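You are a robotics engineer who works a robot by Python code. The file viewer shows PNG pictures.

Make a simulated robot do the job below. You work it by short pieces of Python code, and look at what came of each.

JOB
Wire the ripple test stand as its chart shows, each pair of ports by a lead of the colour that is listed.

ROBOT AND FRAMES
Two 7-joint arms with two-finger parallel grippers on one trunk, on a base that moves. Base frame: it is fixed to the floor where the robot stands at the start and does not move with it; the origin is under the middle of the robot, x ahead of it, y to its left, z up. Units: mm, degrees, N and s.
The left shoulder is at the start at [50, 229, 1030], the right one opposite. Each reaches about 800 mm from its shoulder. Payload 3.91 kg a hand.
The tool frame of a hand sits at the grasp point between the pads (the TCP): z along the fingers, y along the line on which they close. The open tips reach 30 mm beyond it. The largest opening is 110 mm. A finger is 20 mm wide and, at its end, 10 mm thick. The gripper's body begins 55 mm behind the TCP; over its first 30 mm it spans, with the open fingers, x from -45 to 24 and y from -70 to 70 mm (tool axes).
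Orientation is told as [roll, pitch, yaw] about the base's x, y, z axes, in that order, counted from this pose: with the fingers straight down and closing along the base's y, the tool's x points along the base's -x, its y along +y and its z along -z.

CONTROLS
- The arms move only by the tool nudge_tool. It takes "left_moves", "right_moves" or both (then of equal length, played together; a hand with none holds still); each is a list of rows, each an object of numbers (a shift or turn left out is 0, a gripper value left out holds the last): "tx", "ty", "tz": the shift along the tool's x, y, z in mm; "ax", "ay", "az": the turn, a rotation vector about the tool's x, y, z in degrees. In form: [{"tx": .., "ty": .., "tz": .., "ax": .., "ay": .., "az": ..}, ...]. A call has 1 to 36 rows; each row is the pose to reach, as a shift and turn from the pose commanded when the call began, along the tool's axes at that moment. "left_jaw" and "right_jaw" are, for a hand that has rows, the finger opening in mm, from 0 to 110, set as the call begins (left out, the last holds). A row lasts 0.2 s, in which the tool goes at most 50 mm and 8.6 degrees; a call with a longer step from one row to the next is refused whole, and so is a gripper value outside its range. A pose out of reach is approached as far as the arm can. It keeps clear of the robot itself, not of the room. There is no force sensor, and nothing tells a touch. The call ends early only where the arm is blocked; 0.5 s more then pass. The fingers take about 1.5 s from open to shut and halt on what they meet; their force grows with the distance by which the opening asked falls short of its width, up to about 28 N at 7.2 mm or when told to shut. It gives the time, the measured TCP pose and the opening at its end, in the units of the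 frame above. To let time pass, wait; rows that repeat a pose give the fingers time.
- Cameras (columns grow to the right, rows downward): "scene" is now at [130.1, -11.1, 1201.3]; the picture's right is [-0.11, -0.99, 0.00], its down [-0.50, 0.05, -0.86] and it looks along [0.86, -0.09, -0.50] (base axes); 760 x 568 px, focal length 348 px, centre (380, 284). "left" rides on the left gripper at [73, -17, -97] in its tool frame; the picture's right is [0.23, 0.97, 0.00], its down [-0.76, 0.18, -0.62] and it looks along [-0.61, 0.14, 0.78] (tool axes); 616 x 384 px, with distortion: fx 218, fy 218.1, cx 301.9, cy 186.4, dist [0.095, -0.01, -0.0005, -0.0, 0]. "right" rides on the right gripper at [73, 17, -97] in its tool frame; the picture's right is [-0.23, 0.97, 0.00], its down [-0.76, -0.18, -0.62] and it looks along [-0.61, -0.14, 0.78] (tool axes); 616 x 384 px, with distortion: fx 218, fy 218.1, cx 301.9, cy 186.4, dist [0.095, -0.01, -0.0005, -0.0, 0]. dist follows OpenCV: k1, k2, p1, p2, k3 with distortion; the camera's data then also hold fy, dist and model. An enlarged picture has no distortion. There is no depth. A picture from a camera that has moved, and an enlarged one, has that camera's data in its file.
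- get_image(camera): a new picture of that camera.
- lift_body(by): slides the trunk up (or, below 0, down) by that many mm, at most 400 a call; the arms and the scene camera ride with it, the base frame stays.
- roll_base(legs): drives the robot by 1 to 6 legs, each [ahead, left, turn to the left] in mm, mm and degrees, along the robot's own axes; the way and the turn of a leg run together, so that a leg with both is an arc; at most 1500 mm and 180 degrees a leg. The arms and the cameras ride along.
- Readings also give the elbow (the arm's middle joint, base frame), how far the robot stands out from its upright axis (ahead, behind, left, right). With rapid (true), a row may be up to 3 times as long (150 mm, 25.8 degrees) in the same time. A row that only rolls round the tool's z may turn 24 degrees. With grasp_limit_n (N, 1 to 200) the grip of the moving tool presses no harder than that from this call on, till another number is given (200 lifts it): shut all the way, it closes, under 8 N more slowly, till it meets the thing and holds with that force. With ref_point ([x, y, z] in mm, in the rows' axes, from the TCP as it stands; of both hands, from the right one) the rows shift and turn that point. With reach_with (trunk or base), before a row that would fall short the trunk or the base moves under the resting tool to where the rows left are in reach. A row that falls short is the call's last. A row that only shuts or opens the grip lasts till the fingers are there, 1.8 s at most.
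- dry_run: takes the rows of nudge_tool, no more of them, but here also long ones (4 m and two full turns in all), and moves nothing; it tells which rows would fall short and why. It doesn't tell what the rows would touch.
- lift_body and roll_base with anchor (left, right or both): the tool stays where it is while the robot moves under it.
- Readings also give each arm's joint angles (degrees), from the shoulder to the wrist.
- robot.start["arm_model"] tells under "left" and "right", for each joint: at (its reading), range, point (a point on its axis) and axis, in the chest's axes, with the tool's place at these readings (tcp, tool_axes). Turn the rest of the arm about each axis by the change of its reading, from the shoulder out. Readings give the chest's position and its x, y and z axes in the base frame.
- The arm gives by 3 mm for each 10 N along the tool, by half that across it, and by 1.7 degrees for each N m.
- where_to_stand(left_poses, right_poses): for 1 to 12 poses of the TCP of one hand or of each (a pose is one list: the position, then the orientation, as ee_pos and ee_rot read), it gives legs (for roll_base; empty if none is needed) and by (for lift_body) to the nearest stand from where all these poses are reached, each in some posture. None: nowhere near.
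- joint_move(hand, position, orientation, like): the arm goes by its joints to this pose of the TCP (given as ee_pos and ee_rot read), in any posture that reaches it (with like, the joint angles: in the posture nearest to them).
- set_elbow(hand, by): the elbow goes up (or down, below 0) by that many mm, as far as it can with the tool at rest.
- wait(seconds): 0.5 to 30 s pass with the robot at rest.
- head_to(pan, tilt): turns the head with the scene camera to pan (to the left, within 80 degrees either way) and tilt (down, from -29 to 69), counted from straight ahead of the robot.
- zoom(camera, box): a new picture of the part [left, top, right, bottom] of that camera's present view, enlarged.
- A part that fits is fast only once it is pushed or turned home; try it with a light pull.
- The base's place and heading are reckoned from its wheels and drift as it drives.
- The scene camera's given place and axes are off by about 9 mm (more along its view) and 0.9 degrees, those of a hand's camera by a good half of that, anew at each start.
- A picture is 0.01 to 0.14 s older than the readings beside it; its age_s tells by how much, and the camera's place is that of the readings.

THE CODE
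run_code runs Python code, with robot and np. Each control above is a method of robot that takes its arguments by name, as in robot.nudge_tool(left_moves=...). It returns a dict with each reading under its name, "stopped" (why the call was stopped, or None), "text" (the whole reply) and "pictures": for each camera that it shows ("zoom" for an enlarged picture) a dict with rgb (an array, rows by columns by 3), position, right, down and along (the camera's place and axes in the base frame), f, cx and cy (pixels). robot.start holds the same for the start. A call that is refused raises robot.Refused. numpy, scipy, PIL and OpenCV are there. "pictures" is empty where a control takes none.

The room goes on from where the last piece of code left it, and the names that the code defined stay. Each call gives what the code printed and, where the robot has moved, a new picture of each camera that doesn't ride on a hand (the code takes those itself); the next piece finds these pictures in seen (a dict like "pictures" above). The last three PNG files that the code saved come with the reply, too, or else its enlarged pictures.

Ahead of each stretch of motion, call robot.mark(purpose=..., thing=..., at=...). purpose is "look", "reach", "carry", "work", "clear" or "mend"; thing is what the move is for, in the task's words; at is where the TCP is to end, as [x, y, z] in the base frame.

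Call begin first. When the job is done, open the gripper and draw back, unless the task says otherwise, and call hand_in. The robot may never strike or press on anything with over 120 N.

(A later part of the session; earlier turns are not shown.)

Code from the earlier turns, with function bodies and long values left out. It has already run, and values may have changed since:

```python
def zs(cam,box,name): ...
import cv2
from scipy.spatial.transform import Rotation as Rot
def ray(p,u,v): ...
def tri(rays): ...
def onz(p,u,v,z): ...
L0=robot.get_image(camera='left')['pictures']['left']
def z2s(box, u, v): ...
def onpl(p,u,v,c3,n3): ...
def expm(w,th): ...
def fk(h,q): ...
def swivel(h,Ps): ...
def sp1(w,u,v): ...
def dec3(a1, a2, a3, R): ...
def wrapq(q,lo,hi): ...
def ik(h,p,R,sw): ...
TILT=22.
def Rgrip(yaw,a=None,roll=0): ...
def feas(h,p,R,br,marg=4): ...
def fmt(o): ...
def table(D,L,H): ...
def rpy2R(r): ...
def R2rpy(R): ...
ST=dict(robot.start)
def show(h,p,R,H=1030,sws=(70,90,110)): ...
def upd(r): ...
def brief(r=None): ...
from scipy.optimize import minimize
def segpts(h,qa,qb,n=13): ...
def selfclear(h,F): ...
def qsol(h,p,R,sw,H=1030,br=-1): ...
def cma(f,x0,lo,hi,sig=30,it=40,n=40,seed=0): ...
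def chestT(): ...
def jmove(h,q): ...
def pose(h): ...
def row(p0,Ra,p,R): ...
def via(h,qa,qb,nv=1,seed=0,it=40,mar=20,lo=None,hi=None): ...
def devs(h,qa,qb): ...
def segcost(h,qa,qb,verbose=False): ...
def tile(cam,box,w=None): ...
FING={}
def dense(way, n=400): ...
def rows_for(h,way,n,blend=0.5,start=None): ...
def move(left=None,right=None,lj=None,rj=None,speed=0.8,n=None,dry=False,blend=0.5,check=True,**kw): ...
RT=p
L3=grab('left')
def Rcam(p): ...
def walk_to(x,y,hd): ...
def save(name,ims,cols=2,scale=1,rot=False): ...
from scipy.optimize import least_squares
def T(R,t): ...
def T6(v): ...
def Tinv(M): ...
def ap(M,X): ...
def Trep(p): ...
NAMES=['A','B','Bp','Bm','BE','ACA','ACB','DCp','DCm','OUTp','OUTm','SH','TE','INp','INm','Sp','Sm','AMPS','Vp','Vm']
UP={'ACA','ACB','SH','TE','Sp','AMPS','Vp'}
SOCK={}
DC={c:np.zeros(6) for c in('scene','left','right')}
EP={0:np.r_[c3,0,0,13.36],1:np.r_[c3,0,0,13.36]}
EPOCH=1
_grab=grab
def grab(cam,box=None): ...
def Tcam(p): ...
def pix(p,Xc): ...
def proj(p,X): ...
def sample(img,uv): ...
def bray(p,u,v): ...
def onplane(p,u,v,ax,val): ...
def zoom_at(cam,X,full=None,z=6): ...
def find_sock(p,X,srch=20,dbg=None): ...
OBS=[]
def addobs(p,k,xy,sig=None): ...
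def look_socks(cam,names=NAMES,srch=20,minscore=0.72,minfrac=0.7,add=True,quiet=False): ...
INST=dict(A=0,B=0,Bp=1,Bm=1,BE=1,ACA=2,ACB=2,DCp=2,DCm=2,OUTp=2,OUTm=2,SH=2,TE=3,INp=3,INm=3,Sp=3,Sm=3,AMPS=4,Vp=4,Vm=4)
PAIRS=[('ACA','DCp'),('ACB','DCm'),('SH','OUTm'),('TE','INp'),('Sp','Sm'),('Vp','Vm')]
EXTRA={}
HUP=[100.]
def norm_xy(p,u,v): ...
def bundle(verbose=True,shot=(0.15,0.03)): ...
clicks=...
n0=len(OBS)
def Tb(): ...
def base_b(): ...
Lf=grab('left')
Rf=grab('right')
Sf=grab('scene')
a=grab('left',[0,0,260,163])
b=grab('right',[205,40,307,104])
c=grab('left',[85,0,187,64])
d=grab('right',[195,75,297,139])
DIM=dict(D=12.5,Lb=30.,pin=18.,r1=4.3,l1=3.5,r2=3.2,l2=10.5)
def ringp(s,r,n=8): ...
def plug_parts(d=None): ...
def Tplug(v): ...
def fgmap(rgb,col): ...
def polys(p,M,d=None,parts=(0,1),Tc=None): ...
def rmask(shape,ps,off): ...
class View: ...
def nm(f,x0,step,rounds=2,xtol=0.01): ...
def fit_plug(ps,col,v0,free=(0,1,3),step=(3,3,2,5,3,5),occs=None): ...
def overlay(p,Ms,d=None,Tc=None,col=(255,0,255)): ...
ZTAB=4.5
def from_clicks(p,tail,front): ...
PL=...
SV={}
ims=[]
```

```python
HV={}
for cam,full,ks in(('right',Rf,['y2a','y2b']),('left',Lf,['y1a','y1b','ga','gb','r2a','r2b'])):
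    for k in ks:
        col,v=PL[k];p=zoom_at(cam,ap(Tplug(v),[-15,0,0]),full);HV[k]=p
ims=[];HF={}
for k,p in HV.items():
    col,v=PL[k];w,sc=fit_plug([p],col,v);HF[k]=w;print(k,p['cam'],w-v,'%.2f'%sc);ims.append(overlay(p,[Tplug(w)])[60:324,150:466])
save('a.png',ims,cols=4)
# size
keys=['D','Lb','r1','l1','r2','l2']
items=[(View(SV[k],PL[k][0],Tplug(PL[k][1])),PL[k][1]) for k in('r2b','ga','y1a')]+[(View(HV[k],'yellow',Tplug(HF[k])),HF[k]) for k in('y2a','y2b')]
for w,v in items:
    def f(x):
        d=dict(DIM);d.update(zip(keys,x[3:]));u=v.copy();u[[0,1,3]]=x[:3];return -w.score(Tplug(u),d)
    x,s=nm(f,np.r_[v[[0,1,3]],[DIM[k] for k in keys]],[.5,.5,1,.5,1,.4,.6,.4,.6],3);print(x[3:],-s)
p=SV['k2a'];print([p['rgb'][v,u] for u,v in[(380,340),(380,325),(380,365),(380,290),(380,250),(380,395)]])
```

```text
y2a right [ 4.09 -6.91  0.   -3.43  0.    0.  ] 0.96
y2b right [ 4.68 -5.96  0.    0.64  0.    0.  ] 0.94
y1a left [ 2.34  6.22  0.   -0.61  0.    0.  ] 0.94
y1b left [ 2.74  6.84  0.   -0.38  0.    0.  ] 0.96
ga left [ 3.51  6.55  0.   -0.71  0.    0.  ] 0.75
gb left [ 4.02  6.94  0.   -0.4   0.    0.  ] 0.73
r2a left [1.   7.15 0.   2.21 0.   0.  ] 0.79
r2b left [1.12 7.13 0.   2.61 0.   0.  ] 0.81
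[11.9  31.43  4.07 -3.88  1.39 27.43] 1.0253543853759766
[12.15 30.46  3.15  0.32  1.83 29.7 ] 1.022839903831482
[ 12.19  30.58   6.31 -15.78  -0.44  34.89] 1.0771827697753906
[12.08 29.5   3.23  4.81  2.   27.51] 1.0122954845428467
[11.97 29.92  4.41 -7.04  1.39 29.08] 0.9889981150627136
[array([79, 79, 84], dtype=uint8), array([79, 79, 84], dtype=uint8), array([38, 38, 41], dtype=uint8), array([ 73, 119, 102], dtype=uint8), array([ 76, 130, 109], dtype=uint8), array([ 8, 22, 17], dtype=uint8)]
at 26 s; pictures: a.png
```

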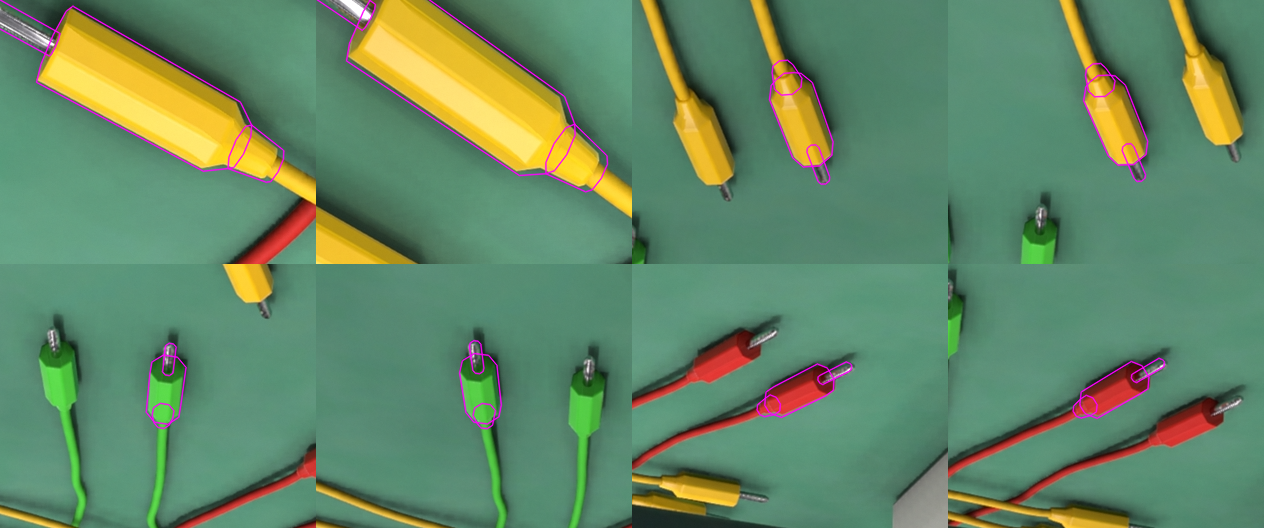

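```python
DIM.update(D=12.,Lb=30.,r1=3.9,l1=3.0,r2=2.9,l2=9.5)
ZTAB=0.
def plug_obs(p,k,v,sig):
    X=ap(Tplug(v),[-15,0,0]);Xc=ap(Tinv(Tcam(p)),X);addobs(p,k,Xc[:2]/Xc[2],sig)
    if k not in EXTRA: EXTRA[k]=X
for k,p in HV.items():
    col,v=PL[k]
    for q,v0 in((SV[k],v),(p,HF[k])):
        w,sc=fit_plug([q],col,v0,step=(1,1,1,2,1,1));plug_obs(q,k,w,0.0007 if q['cam']=='scene' else 0.0012)
bundle()
print({k:v.round(1).tolist() for k,v in EXTRA.items()})
print({k:SOCK[k].round(1).tolist() for k in NAMES})
def overlay_in(p,Ms,**k): return overlay(p,Ms,**k)
# pad corners in the finger pictures against the nominal geometry
save('a.png',[FING['right110'][0],FING['right110'][1],FING['right34'][0]],cols=2)
```

```text
scene [ 4.06 -8.57  2.16 -0.18 -0.96  0.8 ] sd [3.08 2.7  4.03 0.12 0.21 0.12] rms 0.08
left [ 0.42  2.61 -6.64 -0.36 -0.28  0.18] sd [2.38 2.44 4.01 0.09 0.19 0.19] rms 0.14
right [ 1.21 -3.26 11.39  0.38  0.46  0.17] sd [2.44 2.62 3.54 0.14 0.21 0.18] rms 0.07
z 799.0+-2.4 hup 95.14 epoch [1089.88 -176.05  799.03    0.      0.     10.5 ] n 60 worst [('left', 'gb', np.float64(0.4)), ('left', 'DCm', np.float64(0.3)), ('left', 'ga', np.float64(0.3)), ('left', 'ACB', np.float64(0.2))] shot max [0.   0.01 0.01 0.01 0.   0.  ]
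{'y2a': [-94.1, -415.8, 6.6], 'y2b': [-103.3, -454.0, 6.1], 'y1a': [-150.2, -125.6, 5.8], 'y1b': [-177.1, -147.7, 5.7], 'ga': [-191.4, -242.6, 5.6], 'gb': [-231.4, -246.9, 5.5], 'r2a': [-81.9, -287.2, 6.3], 'r2b': [-118.4, -269.2, 6.3]}
{'A': [-0.0, 506.7, 45.0], 'B': [-0.0, 409.1, 45.0], 'Bp': [-0.0, 324.2, 45.0], 'Bm': [-0.0, 274.0, 45.0], 'BE': [-0.0, 224.0, 45.0], 'ACA': [-0.0, 154.2, 95.1], 'ACB': [-0.0, 99.1, 95.1], 'DCp': [-0.0, 154.2, 45.0], 'DCm': [0.0, 99.1, 45.0], 'OUTp': [-0.0, 29.0, 45.0], 'OUTm': [-0.0, -26.1, 45.0], 'SH': [-0.0, -26.1, 95.1], 'TE': [0.0, -96.0, 95.1], 'INp': [0.0, -96.0, 45.0], 'INm': [0.0, -151.1, 45.0], 'Sp': [0.0, -216.3, 95.1], 'Sm': [0.0, -216.3, 45.0], 'AMPS': [0.0, -296.2, 95.1], 'Vp': [0.0, -366.5, 95.1], 'Vm': [0.0, -366.5, 45.0]}
at 26 s; pictures: a.png
```

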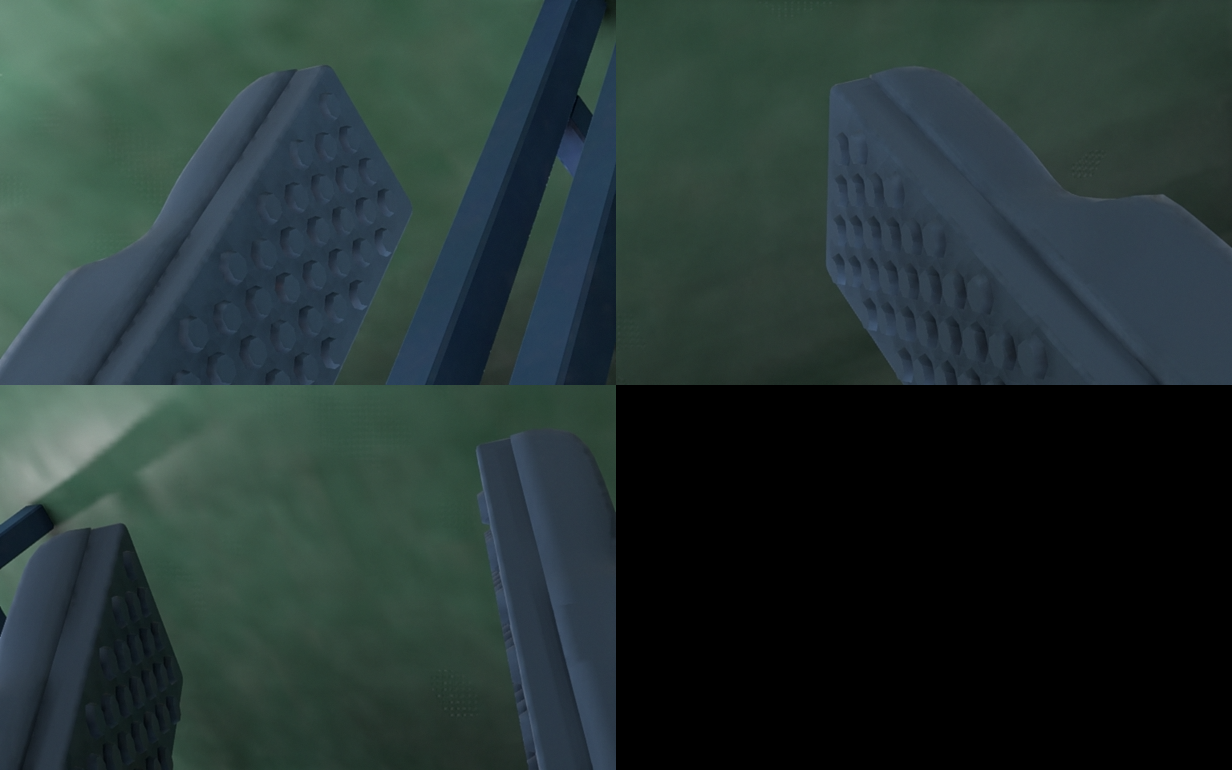

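```python
MNT={'left':[],'right':[]}
def logmount():
    for h in MNT:
        p=grab(h);t,R=pose(h);M=Tinv(T(R,t))@Trep(p)
        if not MNT[h] or np.abs(MNT[h][-1]-M).max()>1e-6: MNT[h].append(M)
for h,p in(('left',L0),):
    MNT[h].append(Tinv(T(rpy2R(robot.start['left_ee_rot']),robot.start['left_ee_pos']))@Trep(p))
MNT['right'].append(Tinv(T(rpy2R([0,.1,.1]),[392.6,-542.5,983.9]))@T(Trep(dict(right=[.2278,.9737,-.0008],down=[.7614,-.1776,.6234],along=[.6069,-.1427,-.7819],position=[0,0,0]))[:3,:3],[320.3,-526.5,1080.4]))
MNT['left'].append(Tinv(T(rpy2R([.1,-22,-89.8]),[419.3,149.5,932.7]))@Trep(L3));MNT['right'].append(Tinv(T(rpy2R([0,-15,129.8]),[480.3,-420.9,897.9]))@Trep(RT))
logmount()
MY=np.diag([1.,-1,1]);MX=np.diag([-1.,1,1])
def Tnom(h):
    A=[M for M in MNT['left']]+[T(MY@M[:3,:3]@MX,MY@M[:3,3]) for M in MNT['right']]
    M=T(Rot.from_matrix([a[:3,:3] for a in A]).mean().as_matrix(),np.mean([a[:3,3] for a in A],0))
    return M if h=='left' else T(MY@M[:3,:3]@MX,MY@M[:3,3])
print(Tnom('left').round(4))
FO=[('right',FING['right110'][0],1,-1,110,329,65),('right',FING['right110'][0],-1,-1,110,412,208),('right',FING['right110'][1],1,1,110,216,86),('right',FING['right110'][1],-1,1,110,211,268),
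('right',FING['right34'][0],1,-1,33.6,124,138),('right',FING['right34'][0],-1,-1,33.6,182,292),('right',FING['right34'][0],1,1,33.6,477,60),
('left',FING['left110'][0],1,-1,110.1,398,75),('left',FING['left110'][0],-1,-1,110.1,400,235),('left',FING['left110'][1],1,1,110.1,235,73),('left',FING['left110'][1],-1,1,110.1,165,201)]
def fres(D,dy,hx,dz=0):
    out=[]
    for h,p,sx,sy,w,u,v in FO:
        M=Tinv(Tnom(h)@T6(D[h]));out.append(pix(p,ap(M,[sx*hx,sy*(w/2+dy),30+dz]))-[u,v])
    return np.array(out)
print(fres(DC,0.5,10).round(0).tolist())
def f(x):
    D=dict(left=np.r_[x[:3],DC['left'][3:]+x[3:6]],right=np.r_[x[6:9],DC['right'][3:]+x[9:12]])
    return np.r_[fres(D,x[12],x[13]).ravel()/2,x[3:6]/.2,x[9:12]/.2]
r=least_squares(f,np.r_[np.zeros(12),.5,10]);print(r.x,np.sqrt(np.diag(np.linalg.inv(r.jac.T@r.jac))),r.fun)
save('a.png',[np.zeros((8,8,3),np.uint8)])
```

```text
[[  0.23  -0.76  -0.61  72.98]
 [  0.97   0.18   0.14 -17.1 ]
 [  0.    -0.62   0.78 -96.64]
 [  0.     0.     0.     1.  ]]
[[-1.0, 19.0], [3.0, 24.0], [-7.0, 28.0], [-6.0, 32.0], [1.0, 22.0], [3.0, 27.0], [-7.0, 26.0], [10.0, -12.0], [9.0, -7.0], [7.0, -12.0], [6.0, -6.0]]
[ 1.25  1.71 -7.5  -0.    0.02  0.01  0.99 -0.62 11.35 -0.   -0.03  0.15  0.93  9.64] [0.61 0.55 0.59 0.2  0.2  0.11 0.46 0.47 0.56 0.19 0.17 0.09 0.18 0.08] [-0.35 -0.56  0.23 -0.09 -0.23  0.06  0.11  0.16 -0.04 -0.28  0.17  0.47  0.14  0.24 -0.01  0.46 -0.09 -0.59 -0.45 -0.03  0.59  0.12 -0.    0.1   0.04 -0.01
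 -0.16  0.75]
at 26 s; pictures: a.png
```

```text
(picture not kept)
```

```python
import inspect,re
FZ=-0.35
def fing_res(D):
    out=[]
    for h,p,sx,sy,w,u,v in FO:
        M=Tinv(TN[h]@T6(D[1 if h=='left' else 2]));out.append((pix(p,ap(M,[sx*9.65,sy*(w/2+0.9),30+FZ]))-[u,v])/2.)
    return np.concatenate(out)
TN={h:Tnom(h) for h in('left','right')}
def bundle(verbose=True,shot=(0.15,0.03)):
    for h in TN: TN[h]=Tnom(h)
    eps=sorted(set(o['ep'] for o in OBS));ex=[k for k in EXTRA if any(o['k']==k for o in OBS)];cams=['scene','left','right']
    shots=sorted(set((o['cam'],o['ep'],o['t']) for o in OBS));keys=NAMES+ex
    io=np.array([[cams.index(o['cam']),eps.index(o['ep']),keys.index(o['k']),shots.index((o['cam'],o['ep'],o['t']))] for o in OBS])
    Ts=np.array([o['T'] for o in OBS]);xy=np.array([o['xy'] for o in OBS]);sg=np.array([o['sig'] for o in OBS])[:,None]
    x0=np.r_[np.concatenate([DC[c] for c in cams]),EP[eps[0]][2],HUP[0],np.concatenate([EP[e][[0,1,5]] for e in eps]),np.concatenate([SOCK[k] for k in NAMES]+[EXTRA[k] for k in ex]),np.zeros(6*len(shots))]
    def un(x):
        i=20;E=x[i:i+3*len(eps)].reshape(-1,3);i+=3*len(eps);L=x[i:i+3*len(keys)].reshape(-1,3);i+=3*len(keys)
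        return x[:18].reshape(3,6),x[18],x[19],E,L,x[i:].reshape(-1,6)
    def TT(V):
        M=np.tile(np.eye(4),(len(V),1,1));M[:,:3,:3]=Rot.from_rotvec(np.radians(V[:,3:])).as_matrix();M[:,:3,3]=V[:,:3];return M
    def rep(x):
        D,z,hu,E,L,Sx=un(x)
        Te=TT(np.c_[E[:,:2],np.full(len(E),z),np.zeros((len(E),2)),E[:,2]]);Tc=Ts@TT(Sx)[io[:,3]]@TT(D)[io[:,0]]
        Xo=np.einsum('nij,nj->ni',Te[io[:,1]],np.c_[L[io[:,2]],np.ones(len(io))])[:,:3]
        Xc=np.einsum('nji,nj->ni',Tc[:,:3,:3],Xo-Tc[:,:3,3]);return (Xc[:,:2]/Xc[:,2:]-xy)/sg,Xc[:,2]
    up=np.array([k in UP for k in NAMES]);inst=np.array([INST[k] for k in NAMES]);lat0=np.array([SOCK[k][1] for k in NAMES])
    def f(x):
        D,z,hu,E,L,Sx=un(x);r=rep(x)[0].ravel();r=np.sign(r)*np.sqrt(8*(np.sqrt(1+r*r/4)-1))
        S=L[:20];mean=np.array([S[inst==i,0].mean() for i in range(5)])
        return np.r_[r,(D/np.array([[6,6,9,.6,.6,.6],[3,3,7,.35,.35,.35],[3,3,7,.35,.35,.35]])).ravel(),(S[:,2]-np.where(up,hu,45))/0.1,(S[:,0]-mean[inst])/0.15,mean/0.5,
            [(L[NAMES.index(a),1]-L[NAMES.index(b),1])/0.1 for a,b in PAIRS],(S[NAMES.index('OUTp'),1]-29)/0.01,(Sx/np.array([shot[0]]*3+[shot[1]]*3)).ravel(),(S[:,1]-lat0)/100,fing_res(D),(L[20:,2]-6)/0.5,(hu-95)/0.1]
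    r=least_squares(f,x0,x_scale='jac',max_nfev=15)
    D,z,hu,E,L,Sx=un(r.x);HUP[0]=hu
    for c,d in zip(cams,D): DC[c]=d.copy()
    for e,v in zip(eps,E): EP[e]=np.r_[v[:2],z,0,0,v[2]]
    for k,v in zip(keys,L): (SOCK if k in SOCK else EXTRA)[k]=v.copy()
    res,dep=rep(r.x)
    for o,a,d in zip(OBS,res,dep): o['res']=np.linalg.norm(a);o['mm']=a*o['sig']*d
    if verbose:
        sd=np.sqrt(np.diag(np.linalg.pinv(r.jac.T@r.jac)))
        for i,c in enumerate(cams): print(c,DC[c],'sd',sd[6*i:6*i+6],'rms',np.sqrt(np.mean(res[io[:,0]==i]**2)).round(2))
        print('z %.1f+-%.1f hup %.2f'%(z,sd[18],hu),'epoch',EP[eps[-1]],'n',len(OBS),'worst',[(o['cam'],o['k'],float(round(o['res'],1))) for o in sorted(OBS,key=lambda o:-o['res'])[:4]],'shot max',np.abs(Sx).max(0),'fing',np.abs(fing_res(D)).max().round(1))
SOCK['A'][1]=464.
bundle()
def pose(h):
    M=Trep(_grab(h))@Tinv(TN[h]);return M[:3,3].copy(),M[:3,:3].copy()
def logmount():
    for h in MNT:
        M=Tinv(T(rpy2R(ST[h+'_ee_rot']),ST[h+'_ee_pos']))@Trep(_grab(h))
        if np.abs(MNT[h][-1]-M).max()>1e-6: MNT[h].append(M)
def bpose(h):
    p,R=pose(h);return Tinv(Tb())@T(R,p)
def HP(x,y,z,yaw,a=None): return T(Rgrip(yaw,a),[x,y,z])
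def shift(M,d): N=M.copy();N[:3,3]+=d;return N
def desc(M):
    r=R2rpy(M[:3,:3]);return '(%.1f %.1f %.1f | %.1f %.1f %.1f)'%(*M[:3,3],*r)
def bmove(left=None,right=None,**k):
    cv=lambda w:None if w is None else [((Tb()@M)[:3,3],(Tb()@M)[:3,:3]) for M in w]
    r=move(left=cv(left),right=cv(right),**k)
    if not k.get('dry'): logmount()
    return r
def mark(purpose,thing,M): robot.mark(purpose=purpose,thing=thing,at=[float(round(x,1)) for x in (Tb()@M)[:3,3]])
GS=-18.;CLR=0.6
def grasp_pose(v,a=None,s=None,clr=None):
    a=TILT if a is None else a;R=Rgrip(v[3],a);c=ap(Tplug([v[0],v[1],0,v[3]]),[GS if s is None else s,0,0]);c[2]=(CLR if clr is None else clr)+10*np.sin(np.radians(a))
    return T(R,c-30*R[:,2])
for k in PL:
    col,v=PL[k];v=v.copy();v[2]=6
    o,d=bray(SV[k],*proj(SV[k],PL[k][1][:3]));
    c=onplane(SV[k],380,284,2,6);v[:2]=c[:2]+12*np.array([np.cos(np.radians(v[3])),np.sin(np.radians(v[3]))])
    v,sc=fit_plug([SV[k]],col,v);PL[k]=(col,v);print(k,v[:4],'%.2f'%sc)
print('base',base_b(),desc(bpose('left')),desc(bpose('right')))
G=grasp_pose(PL['r2a'][1]);print(desc(G))
mark('reach','red lead',G)
bmove(left=[HP(-175,230,170,-90)],right=[shift(G,[-25,-30,110]),shift(G,[0,0,30])],lj=28,rj=28,speed=0.6)
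p=zoom_at('right',ap(Tplug(PL['r2a'][1]),[-12,0,0]),z=5)
save('a.png',[grab('right'),overlay(p,[Tplug(PL['r2a'][1])])])
```

```text
scene [ -0.22 -10.1    1.44  -0.29  -0.75   0.79] sd [1.66 1.24 0.57 0.1  0.13 0.06] rms 0.21
left [ 1.59  1.82 -7.93 -0.43 -0.38  0.24] sd [0.31 0.23 0.3  0.07 0.09 0.08] rms 0.28
right [ 0.48 -0.46 11.28  0.37  0.62  0.36] sd [0.35 0.31 0.23 0.13 0.13 0.09] rms 0.34
z 800.2+-0.3 hup 95.04 epoch [1089.21 -174.41  800.21    0.      0.     10.49] n 60 worst [('scene', 'y2a', 0.8), ('left', 'ACB', 0.8), ('left', 'gb', 0.8), ('scene', 'y2b', 0.8)] shot max [0.01 0.08 0.06 0.01 0.01 0.01] fing 0.9
r2a [ -75.71 -273.21    6.     66.16] 1.00
r2b [-112.15 -254.99    6.     66.89] 0.99
ga [-192.69 -226.84    6.     94.4 ] 0.98
gb [-233.37 -231.11    6.     97.05] 0.97
y2a [ -78.67 -417.65    6.     -6.42] 0.99
y2b [ -88.54 -456.47    6.    -10.06] 1.01
y1a [-143.41 -138.33    6.    -63.32] 1.02
y1b [-170.96 -160.52    6.    -66.04] 1.01
k2a [-366.94 -286.43    6.   -108.54] 0.61
w2 [-171.09  184.15    6.   -100.91] 0.83
base [-599.24  -66.02    1.21] (-187.2 91.1 176.7 | -0.0 -21.9 -88.8) (-115.9 -478.1 144.2 | -0.1 -15.0 130.7)
(-87.5 -299.9 32.2 | 0.0 -22.0 66.2)
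left n 18 err [1.88 0.48 0.88] 0.2 deg w 27.6 q [ 99  69 -90 103 113 -85 -56] chest z 1085.9
right n 18 err [ 1.31  0.27 -1.97] 0.2 deg w 27.7 q [ 83  57 -90  95  96 -66 -30] chest z 1085.9
at 30 s; pictures: scene, a.png
```

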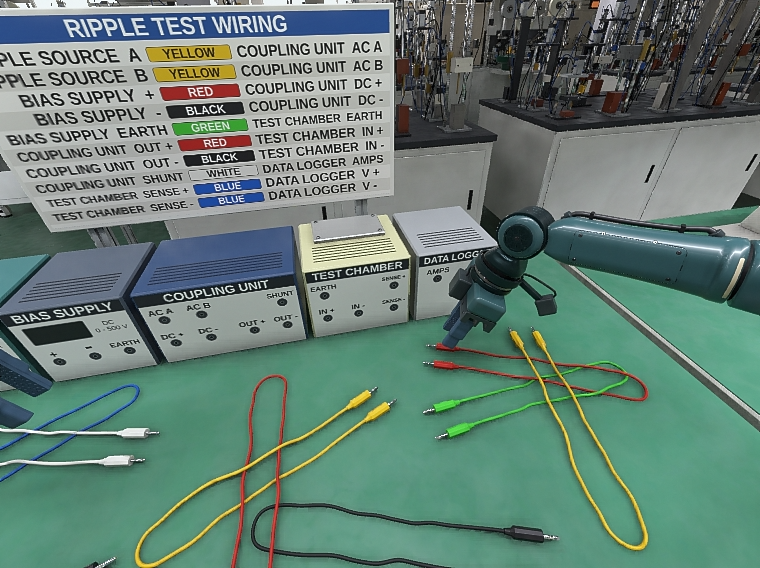

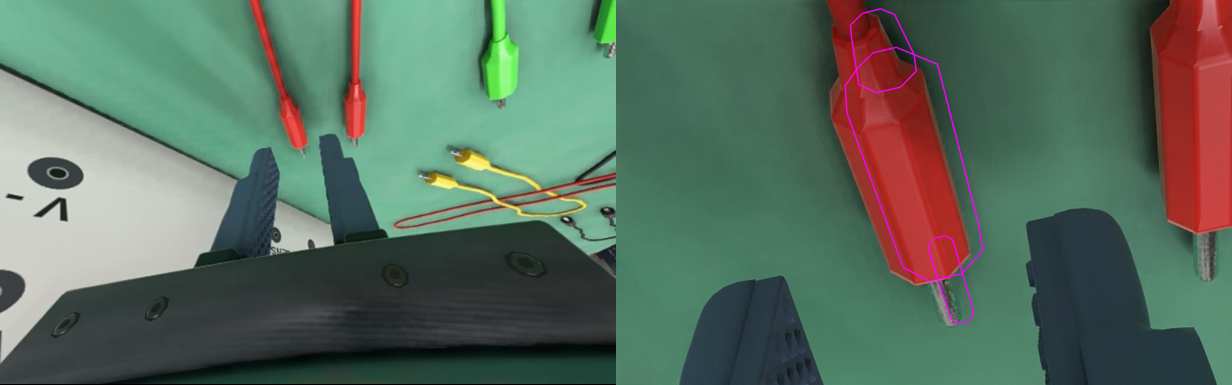

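```python
def fgmap(rgb,col):
    I=cv2.GaussianBlur(rgb.astype(np.float32),(0,0),0.8);R,G,B=I[...,0],I[...,1],I[...,2];S=R+G+B+20
    if col=='red': s=(R-1.35*G)/S*12
    elif col=='yellow': s=np.minimum(R-1.45*B,G-1.25*B)/S*14
    elif col=='green': s=np.minimum(G-1.75*B,G-1.4*R)/S*14
    elif col=='blue': s=np.minimum((B-1.3*G)/S*12,(B-1.6*R)/S*12)
    elif col=='white': s=np.minimum((R-0.82*G)/S*25,(S-300)/80)
    elif col=='black': s=np.minimum(np.minimum((R-0.80*G)/S*45,(1.35*G-R)/S*20),(400-S)/80)
    return np.clip(s,-1,1)
def see_plug(cam,k,full=None,z=None,add=None,step=(2,2,1,3,1,1)):
    col,v=PL[k];X=ap(Tplug(v),[-15,0,0]);full=full or grab(cam)
    z=z or min(6,max(2.5,np.linalg.norm(Tcam(full)[:3,3]-X)/35))
    p=zoom_at(cam,X,full,z)
    if p is None: return None,0,None
    w,sc=fit_plug([p],col,v,step=step)
    if add and sc>0.88: plug_obs(p,add,w,0.0007 if cam=='scene' else 0.0015)
    return w,sc,p
for cam in('scene','left','right'): look_socks(cam,srch=6)
for cam,ks in(('right',['r2a','r2b','ga','y1a','y1b']),('scene',['r2b','ga','gb','y1a','y1b','w2']),('left',['w2'])):
    full=grab(cam)
    for k in ks:
        w,sc,p=see_plug(cam,k,full,add=k)
        if w is not None: print(cam,k,(w-PL[k][1])[[0,1,3]],'%.2f'%sc)
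bundle()
bundle(shot=(0.5,0.12))
print(base_b(),ST['chest axes'],ST['chest position'])
save('a.png',[grab('left')])
```

```text
scene Bp -0.1 0.0 r8.0; Bm -0.1 -0.0 r8.0; BE 0.0 -0.0 r8.0; ACA -0.0 0.1 r8.1; ACB -0.0 0.1 r8.0; DCp -0.1 -0.0 r8.1; DCm -0.1 -0.1 r8.0; OUTp -0.0 -0.1 r8.0; OUTm -0.1 -0.1 r8.1; SH 0.0 0.0 r8.0; TE 0.0 0.0 r8.0; INp -0.1 -0.1 r8.1; INm -0.0 -0.1 r8.0; Sp 0.1 0.0 r8.1; Sm -0.1 -0.1 r8.1; AMPS -0.1 -0.1 r8.1
left Bm 1.7 3.5 r7.9; BE 2.3 3.5 r7.9; ACA 3.0 2.6 r7.9; ACB 3.6 2.7 r7.9; DCp 3.1 3.5 r7.9; DCm 3.7 3.5 r7.8; OUTp 4.7 3.5 r7.8; OUTm 5.5 3.6 r7.8
right Vm -1.0 1.1 r8.0
right r2a [ 1.82 -0.82  0.23] 0.98
right r2b [ 1.44 -0.81  0.09] 0.95
right ga [ 0.85 -0.82  0.53] 0.95
right y1a [0.85 0.53 0.24] 0.93
right y1b [0.66 0.45 0.56] 0.91
scene r2b [ 0.04 -0.12  0.01] 0.99
scene ga [ 0.05 -0.05 -0.04] 0.97
scene gb [-0.01  0.07 -0.08] 0.97
scene y1a [ 0.18 -0.29  0.15] 1.00
scene y1b [ 0.04 -0.2  -0.06] 1.00
scene w2 [ 0.02 -0.03 -0.09] 0.81
left w2 [ 2.23 -1.07 -0.32] 0.96
scene [ 0.75 -9.7   1.46 -0.17 -0.76  0.93] sd [0.98 0.96 0.44 0.08 0.08 0.04] rms 0.19
left [ 1.49  1.91 -8.14 -0.4  -0.45  0.42] sd [0.24 0.19 0.29 0.05 0.06 0.07] rms 0.49
right [ 1.39 -0.62 11.29  0.38  0.39  0.4 ] sd [0.25 0.25 0.2  0.1  0.09 0.05] rms 0.25
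z 800.6+-0.2 hup 95.07 epoch [1090.8  -174.83  800.55    0.      0.     10.29] n 96 worst [('left', 'ACB', 1.3), ('left', 'y1b', 1.1), ('left', 'gb', 1.0), ('left', 'DCp', 1.0)] shot max [0.37 0.4  0.18 0.05 0.08 0.05] fing 1.8
scene [ 1.49 -8.98  1.53 -0.13 -0.81  0.87] sd [1.28 1.51 0.7  0.14 0.13 0.09] rms 0.13
left [ 1.53  1.96 -7.87 -0.33 -0.45  0.2 ] sd [0.39 0.29 0.3  0.1  0.12 0.09] rms 0.27
right [ 1.5  -0.69 11.19  0.33  0.35  0.32] sd [0.34 0.33 0.23 0.14 0.13 0.08] rms 0.18
z 800.3+-0.4 hup 95.05 epoch [1090.43 -174.91  800.33    0.      0.     10.38] n 96 worst [('left', 'gb', 0.9), ('left', 'y1b', 0.7), ('left', 'r2b', 0.6), ('left', 'r2a', 0.6)] shot max [0.43 0.76 0.28 0.09 0.12 0.1 ] fing 0.7
[-599.96  -66.7     1.32] [[0.9798, 0.2001, 0.0], [-0.2001, 0.9798, -0.0001], [0.0, 0.0001, 1.0]] [509.3, -350.0, 1085.9]
at 30 s; pictures: a.png
```

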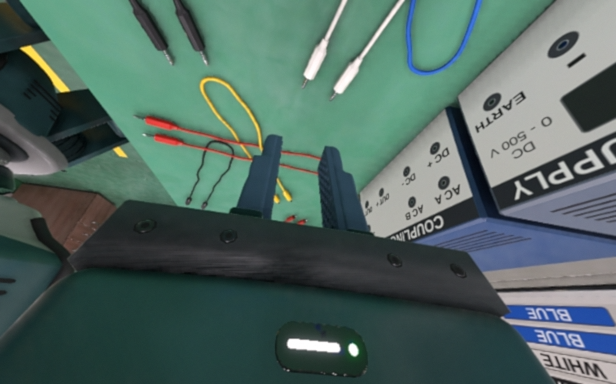

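```python
CORR={}
def Tcam(p): return Tinv(T6(EP[p['ep']]))@Trep(p)@T6(CORR.get((p['cam'],p['t']),np.zeros(6)))@T6(DC[p['cam']])
def localize(cam,prior=(0.7,0.13),verbose=True):
    O=[o for o in OBS if o['cam']==cam and o['t']==ST['t']]
    if not O: return
    X=np.array([SOCK[o['k']] if o['k'] in SOCK else EXTRA[o['k']] for o in O]);xy=np.array([o['xy'] for o in O]);A=Tinv(Tb())@O[0]['T'];sg=np.array([o['sig'] for o in O])[:,None]
    def f(x):
        Xc=ap(Tinv(A@T6(x)@T6(DC[cam])),X);r=((Xc[:,:2]/Xc[:,2:]-xy)/sg).ravel();r=np.sign(r)*np.sqrt(8*(np.sqrt(1+r*r/4)-1))
        return np.r_[r,x[:3]/prior[0],x[3:]/prior[1]]
    r=least_squares(f,np.zeros(6));CORR[(cam,ST['t'])]=r.x
    if verbose: print('loc',cam,len(O),r.x,'res %.1f'%np.abs(r.fun[:-6]).max())
def rpose(h):
    p,R=pose(h);return Tinv(Tb())@T(R,p)
def bpose(h): return Tcam(grab(h))@Tinv(TN[h]@T6(DC[h]))
def bmove(left=None,right=None,**k):
    def cv(h,w):
        if w is None: return None
        a=rpose(h);b=bpose(h);dR=a[:3,:3]@b[:3,:3].T;dp=a[:3,3]-b[:3,3];out=[]
        for M in w:
            N=Tb()@T(dR@M[:3,:3],M[:3,3]+dp);out.append((N[:3,3],N[:3,:3]))
        return out
    r=move(left=cv('left',left),right=cv('right',right),**k)
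    if not k.get('dry'): logmount()
    return r
def grip(h,w,**k):
    r=upd(robot.nudge_tool(**{h+'_moves':[dict(tx=0.)],h+'_jaw':float(w)},**k));print(h,'width',r[h+'_width'],r['stopped']);return r
Lf=grab('left')
for u,v in [(68,272),(58,160),(25,238)]: print('body',onplane(Lf,u,v,1,-66),onplane(Lf,u,v,1,0))
localize('right')
w,sc,p=see_plug('right','r2a');print(w,sc,desc(bpose('right')));PL['r2a']=('red',w)
G=grasp_pose(w);mark('reach','red lead',G)
bmove(right=[G],n=5)
print(desc(bpose('right')),desc(G))
a=zoom_at('right',ap(Tplug(w),[-12,0,0]),z=4)
w2,sc,_=see_plug('right','r2a');print(w2,sc)
b=zoom_at('scene',w[:3])
save('a.png',[overlay(a,[Tplug(w)]),b['rgb'][100:484,72:688]])
```

```text
body [-440.99  -66.    207.57] [-400.51    0.    212.55]
body [-541.91  -66.     40.26] [-485.05    0.     72.4 ]
body [-510.34  -66.    168.26] [-458.6     0.    179.62]
loc right 6 [ 0.39 -0.36  0.04  0.04  0.    0.03] res 0.2
[ -75.48 -273.72    6.     66.32    0.      0.  ] 0.975095272064209 (-87.5 -299.2 59.6 | -0.0 -21.9 66.4)
right n 5 err [-1.1  -0.65 -0.28] 0.2 deg w 27.7 q [ 80  56 -90  94  95 -62 -30] chest z 1085.9
(-88.0 -301.0 32.2 | -0.1 -21.9 66.4) (-87.2 -300.5 32.2 | 0.0 -22.0 66.3)
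[ -76.1  -274.73    6.     66.35    0.      0.  ] 0.9413471817970276
at 31 s; pictures: scene, a.png
```

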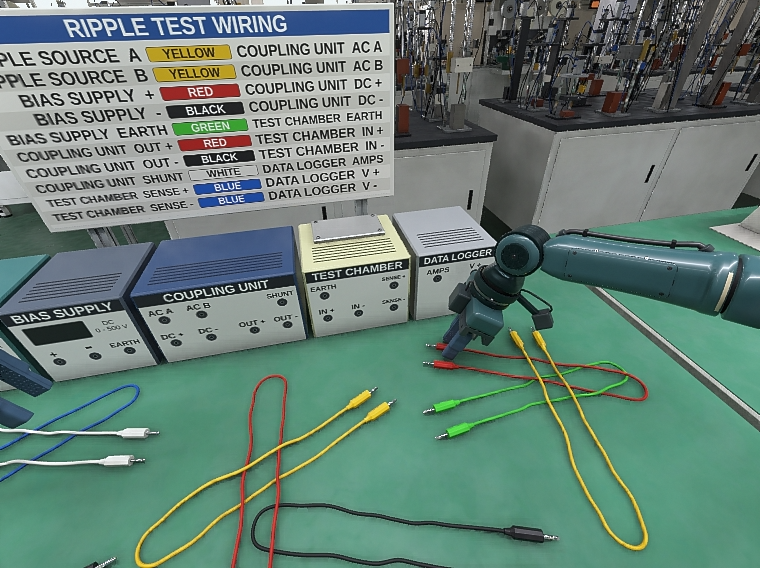

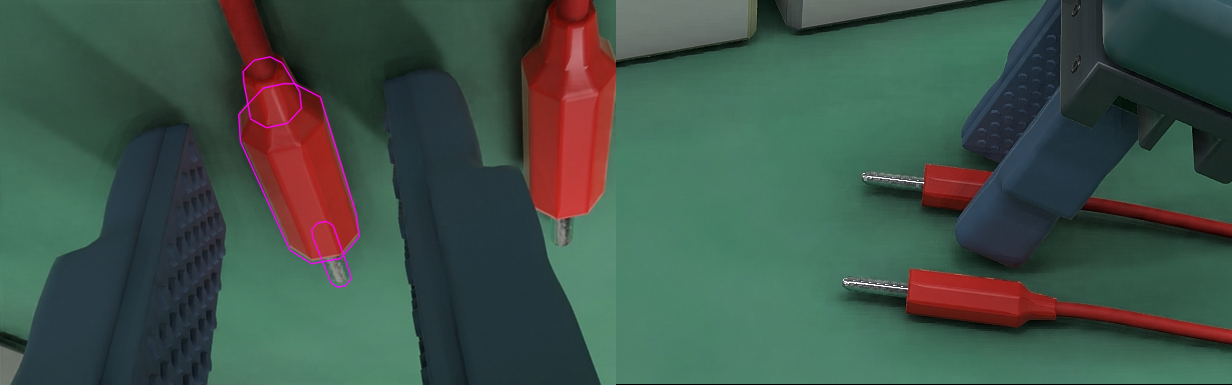

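```python
grip('right',0)
a=zoom_at('right',ap(Tplug(w),[-8,0,0]),z=5)
b=zoom_at('scene',w[:3])
print(desc(bpose('right')))
w3,sc=fit_plug([b],'red',w,step=(.5,.5,.5,1,1,1));print(w3,sc)
save('a.png',[overlay(a,[Tplug(w2)]),overlay(b,[Tplug(w)])[100:484,72:688]])
```

```text
right width 11.0 None
(-87.9 -301.1 32.2 | -0.1 -21.9 66.4)
[ -75.72 -273.29    6.     65.9     0.      0.  ] -0.2737952172756195
at 32 s; pictures: scene, a.png
```

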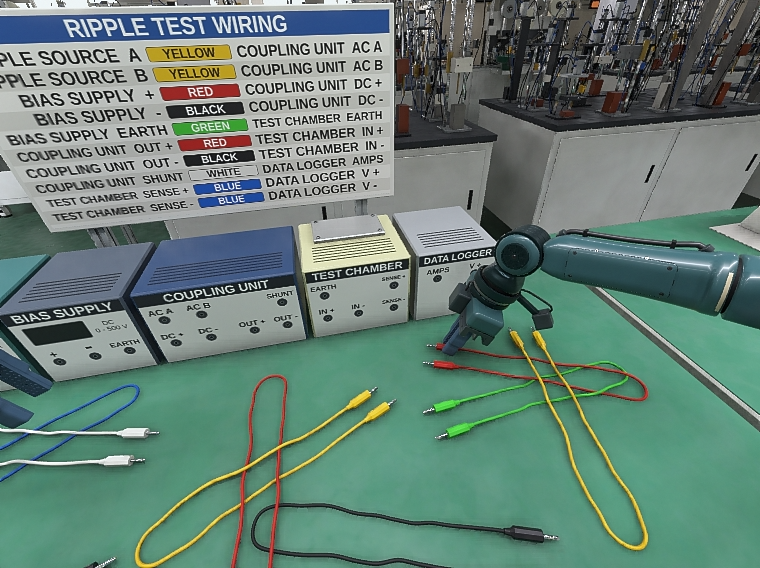

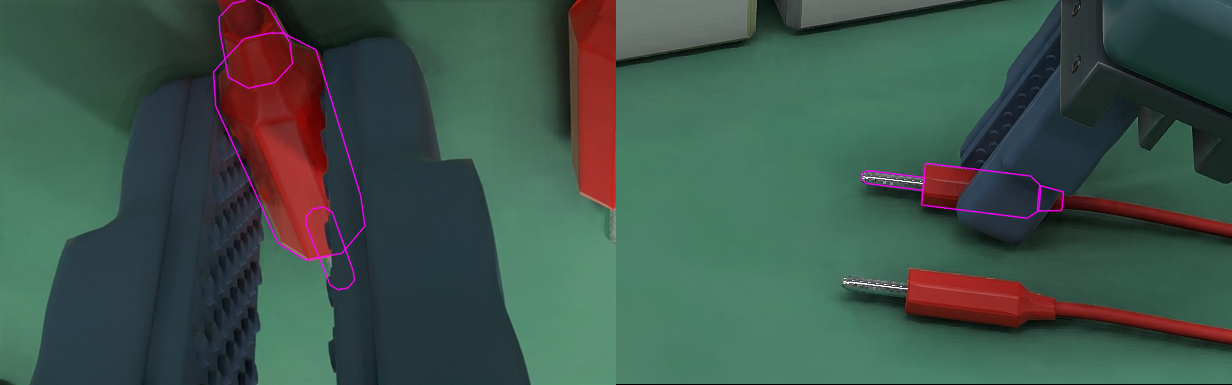

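```python
HELD={}
def set_held(h,col,v):
    M=Tinv(bpose(h))@Tplug(v);M[1,3]=0
    a=np.degrees(np.arctan2(M[2,0],-M[0,0]))
    HELD[h]=dict(col=col,x=M[0,3],z=M[2,3],a=a,y=0.,yaw=0.);print('held',h,{k:(round(float(x),2) if k!='col' else x) for k,x in HELD[h].items()})
def Theld(H):
    R=Rgrip(0,H['a']).T@Rot.from_euler('z',H['yaw'],degrees=True).as_matrix();return T(R,[H['x'],H['y'],H['z']])
def for_plug(h,x,y,z,yaw=0,pitch=0): return Tplug([x,y,z,yaw,pitch])@Tinv(Theld(HELD[h]))
def at_sock(h,k,gap): s=SOCK[k];return for_plug(h,s[0]-gap,s[1],s[2])
def plug_now(h):
    M=bpose(h)@Theld(HELD[h]);e=Rot.from_matrix(M[:3,:3]).as_euler('ZYX',degrees=True);return np.r_[M[:3,3],e[0],-e[1],e[2]]
def finger_occ(p,h,sides=None,w=11.,dil=3,Th=None):
    Th=bpose(h) if Th is None else Th;A=Tinv(Tcam(p))@Th;m=np.zeros(p['rgb'].shape[:2],np.uint8)
    for s in(sides or ([1] if h=='right' else [-1])):
        for y1,z1 in((10.5,30),(17,8)):
            B=np.array([[x,s*(w/2+y),z] for x in(-10.3,10.3) for y in(-0.3,y1) for z in(-50,z1)])
            cv2.fillConvexPoly(m,cv2.convexHull(pix(p,ap(A,B)).astype(np.float32))[:,0].round().astype(np.int32),1)
    return cv2.dilate(m,np.ones((2*dil+1,2*dil+1),np.uint8)).astype(np.float32)
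set_held('right','red',w2)
REF=dict(right=a)
PRE=at_sock('right','INp',18+12);print(desc(PRE))
mark('carry','red lead to TEST CHAMBER IN +',at_sock('right','INp',0))
G=bpose('right')
bmove(right=[shift(G,[-3,3,30]),HP(-100,-210,76,35),shift(PRE,[-28,-8,3]),PRE],speed=0.5)
for cam in('scene','left','right'): look_socks(cam,srch=5)
localize('right');localize('left');localize('scene')
v=plug_now('right');print(v)
ims=[overlay(p,[Tplug(v)]) for p in(zoom_at('right',v[:3],z=4),zoom_at('left',v[:3]) or grab('left'),zoom_at('scene',v[:3]))]
save('a.png',[ims[0],ims[1],ims[2][100:484,72:688],grab('right')])
```

```text
held right {'col': 'red', 'x': -17.1, 'z': 35.07, 'a': 21.89, 'y': 0.0, 'yaw': 0.0}
(-59.0 -95.9 71.2 | 0.0 -21.9 0.0)
right n 20 err [0.51 0.79 1.81] 0.2 deg w 11.0 q [ 85  19 -91  88  64 -80  73] chest z 1095.1
scene Bp -0.1 -0.3 r8.0; Bm -0.1 -0.3 r8.0; BE -0.1 -0.3 r8.0; ACA -0.1 -0.2 r8.1; ACB -0.1 -0.2 r8.0; DCp -0.2 -0.3 r8.1; DCm -0.1 -0.3 r8.0; OUTp -0.1 -0.2 r8.0; Sm -0.2 -0.2 r8.1; Vm -0.3 -0.2 r8.1
left Bm 1.0 1.0 r8.0; BE 1.2 1.1 r8.0; ACA 1.5 0.7 r8.0; ACB 1.9 0.7 r7.9; DCp 1.7 1.1 r8.0; DCm 2.1 1.0 r7.9; OUTp 2.6 1.0 r7.9; OUTm 3.1 1.0 r7.9
right OUTp 1.0 0.2 r8.1; OUTm 0.8 0.3 r8.1; Sm 0.8 0.6 r8.0; Vm 1.0 0.9 r8.0
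loc right 4 [-0.72 -0.1   0.44  0.04 -0.02  0.08] res 0.3
loc left 8 [-0.57 -0.02  0.09 -0.05 -0.11 -0.04] res 0.2
loc scene 10 [-0.03  0.    0.02  0.01 -0.01  0.01] res 0.3
[-29.29 -95.98  46.32  -0.18  -0.09   0.23]
at 37 s; pictures: scene, a.png
```

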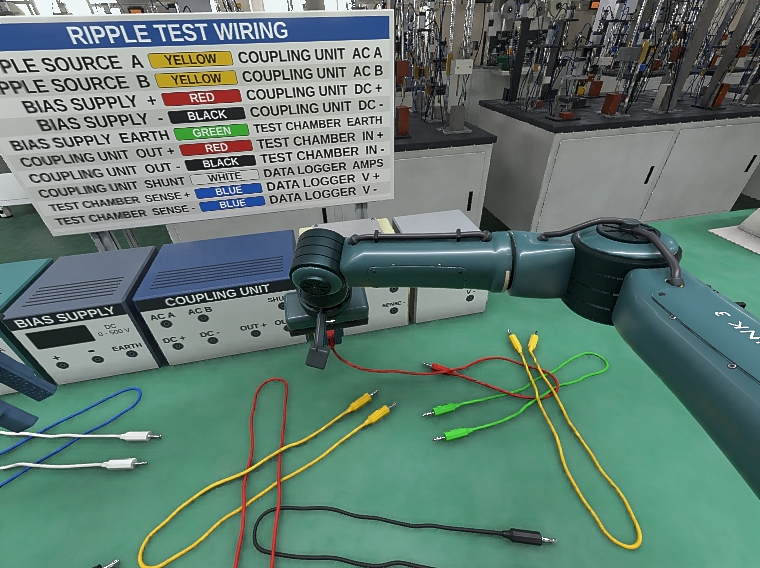

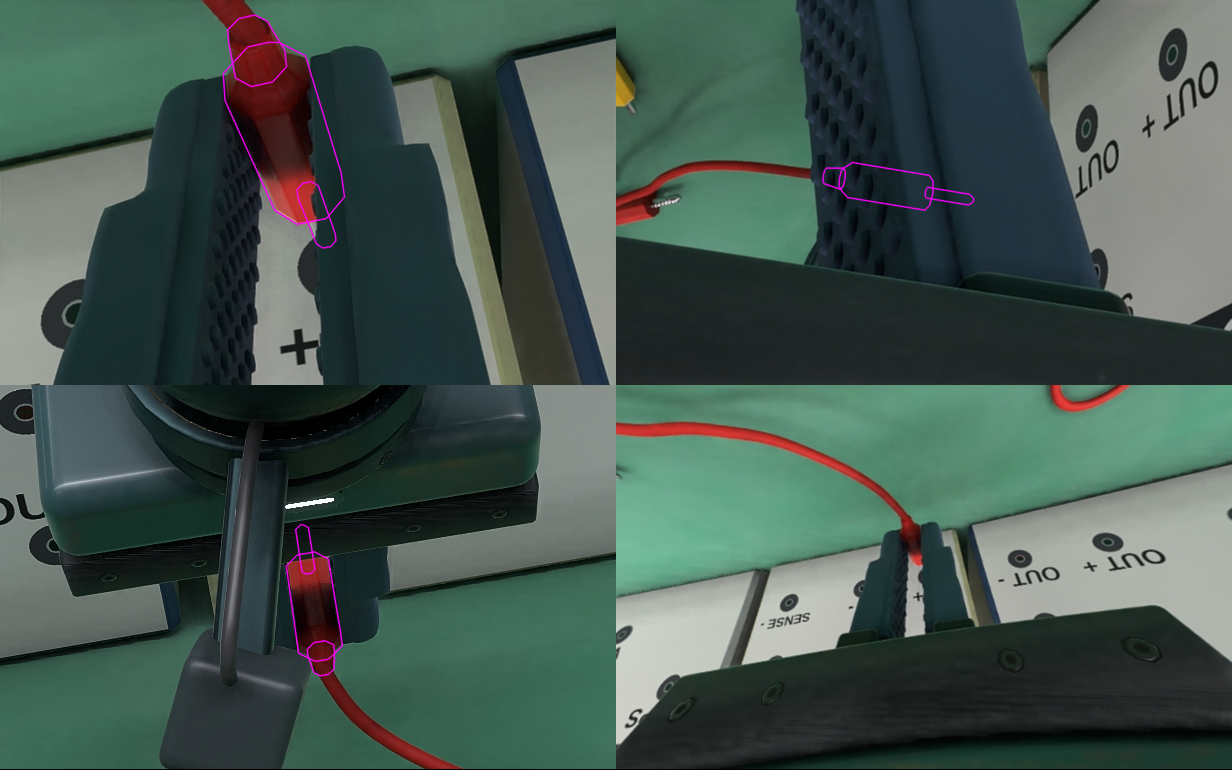

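```python
bundle(shot=(0.6,0.12))
def sight(h,srch=4,names=None,verbose=False):
    r=look_socks(h,names=names or [k for k in NAMES if k not in USED],srch=srch,quiet=True);localize(h,verbose=verbose);return list(r)
USED=set()
localize('right');print(plug_now('right'))
bmove(right=[at_sock('right','INp',19.5)],n=3)
print(sight('right',verbose=True));v=plug_now('right');print(v,v[:3]-SOCK['INp'])
ims=[overlay(p,[Tplug(v)]) for p in(zoom_at('right',v[:3],z=6),zoom_at('scene',v[:3]))]
save('a.png',[ims[0],ims[1][100:484,72:688]])
```

```text
scene [ 1.   -8.8   1.36 -0.13 -0.8   0.87] sd [1.14 1.43 0.69 0.13 0.11 0.08] rms 0.13
left [ 1.55  1.71 -7.93 -0.35 -0.5   0.18] sd [0.35 0.26 0.3  0.08 0.11 0.08] rms 0.24
right [ 1.57 -0.8  11.23  0.36  0.36  0.34] sd [0.27 0.32 0.22 0.13 0.1  0.07] rms 0.16
z 800.2+-0.4 hup 95.05 epoch [1090.34 -174.59  800.22    0.      0.     10.38] n 118 worst [('left', 'gb', 0.9), ('left', 'y1b', 0.7), ('left', 'r2b', 0.7), ('left', 'r2a', 0.6)] shot max [0.65 0.85 0.46 0.05 0.08 0.1 ] fing 0.7
loc right 4 [-0.48 -0.11  0.33  0.02 -0.04  0.06] res 0.1
[-29.36 -95.98  46.37  -0.18  -0.09   0.21]
right n 3 err [ 0.46 -1.32 -0.92] 0.5 deg w 11.0 q [ 85  18 -91  85  65 -79  71] chest z 1095.1
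loc right 4 [ 0.57  0.24 -0.19 -0.06  0.02 -0.01] res 0.2
['OUTp', 'OUTm', 'Sm', 'AMPS']
[-19.33 -96.23  44.8   -0.24  -0.18   0.24] [-19.32  -0.28  -0.2 ]
at 38 s; pictures: scene, a.png
```

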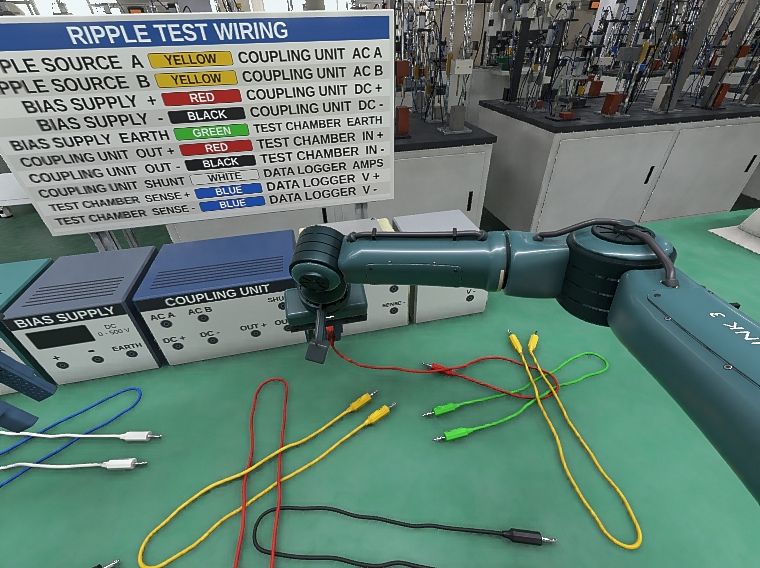

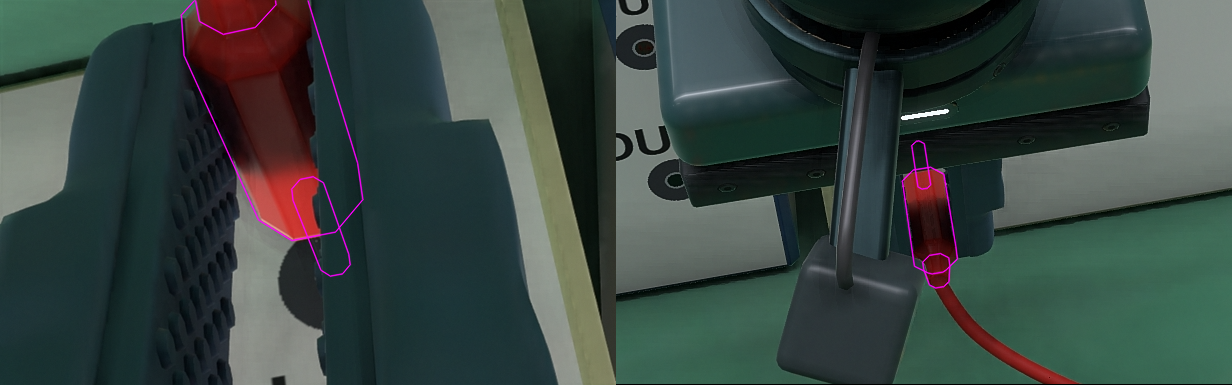

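```python
mark('work','red plug into TEST CHAMBER IN +',at_sock('right','INp',0))
bmove(right=[at_sock('right','INp',11)],n=4)
print(sight('right',verbose=True));v=plug_now('right');print(v,v[:3]-SOCK['INp'])
ims=[overlay(p,[Tplug(v)]) for p in(zoom_at('right',v[:3],z=6),zoom_at('scene',v[:3]))]
save('a.png',[ims[0],ims[1][100:484,72:688]])
```

```text
right n 4 err [-1.56 -1.39  1.24] 0.3 deg w 11.0 q [ 85  18 -91  84  65 -79  70] chest z 1095.1
loc right 5 [ 1.17 -0.29 -0.2   0.    0.04  0.03] res 0.4
['OUTp', 'OUTm', 'INm', 'Sm', 'AMPS']
[-12.89 -96.18  45.83   0.19   0.19   0.  ] [-12.88  -0.23   0.83]
at 39 s; pictures: scene, a.png
```

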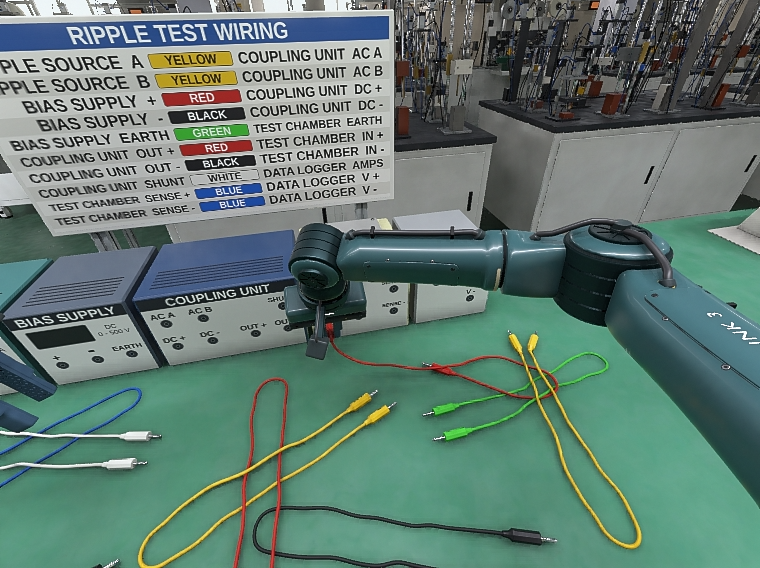

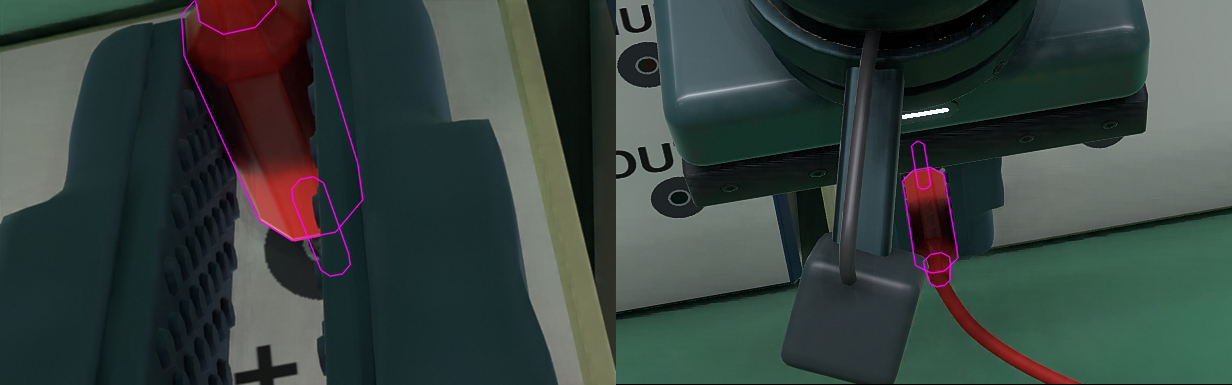

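```python
def rel(h,d,n=None,jaw=None,**k):
    # straight shift d (bench axes) of the commanded pose
    R=bpose(h)[:3,:3];t=R.T@np.array(d,float);n=n or max(2,int(np.ceil(np.linalg.norm(t)/4)))
    a={h+'_moves':[dict(tx=float(t[0]*s),ty=float(t[1]*s),tz=float(t[2]*s)) for s in np.arange(1,n+1)/n]}
    if jaw is not None: a[h+'_jaw']=float(jaw)
    r=upd(robot.nudge_tool(**a,**k))
    if r['stopped']: print('STOPPED',r['stopped'])
    logmount();return r
def report(h,k):
    s=sight(h);v=plug_now(h);print(k,'plug-sock',v[:3]-SOCK[k],'ang',v[3:],'w',ST[h+'_width'],s);return v
def pics(h,v,name='a.png'):
    ims=[overlay(zoom_at(h,v[:3],z=6),[Tplug(v)])];p=zoom_at('scene',v[:3])
    if p is not None: ims.append(overlay(p,[Tplug(v)])[100:484,72:688])
    save(name,ims)
rel('right',[5,0,0],n=3)
v=report('right','INp');pics('right',v)
```

```text
INp plug-sock [-7.83 -0.15  0.84] ang [ 0.13  0.11 -0.01] w 11.0 ['OUTp', 'OUTm', 'INm', 'Sm', 'AMPS']
at 40 s; pictures: scene, a.png
```

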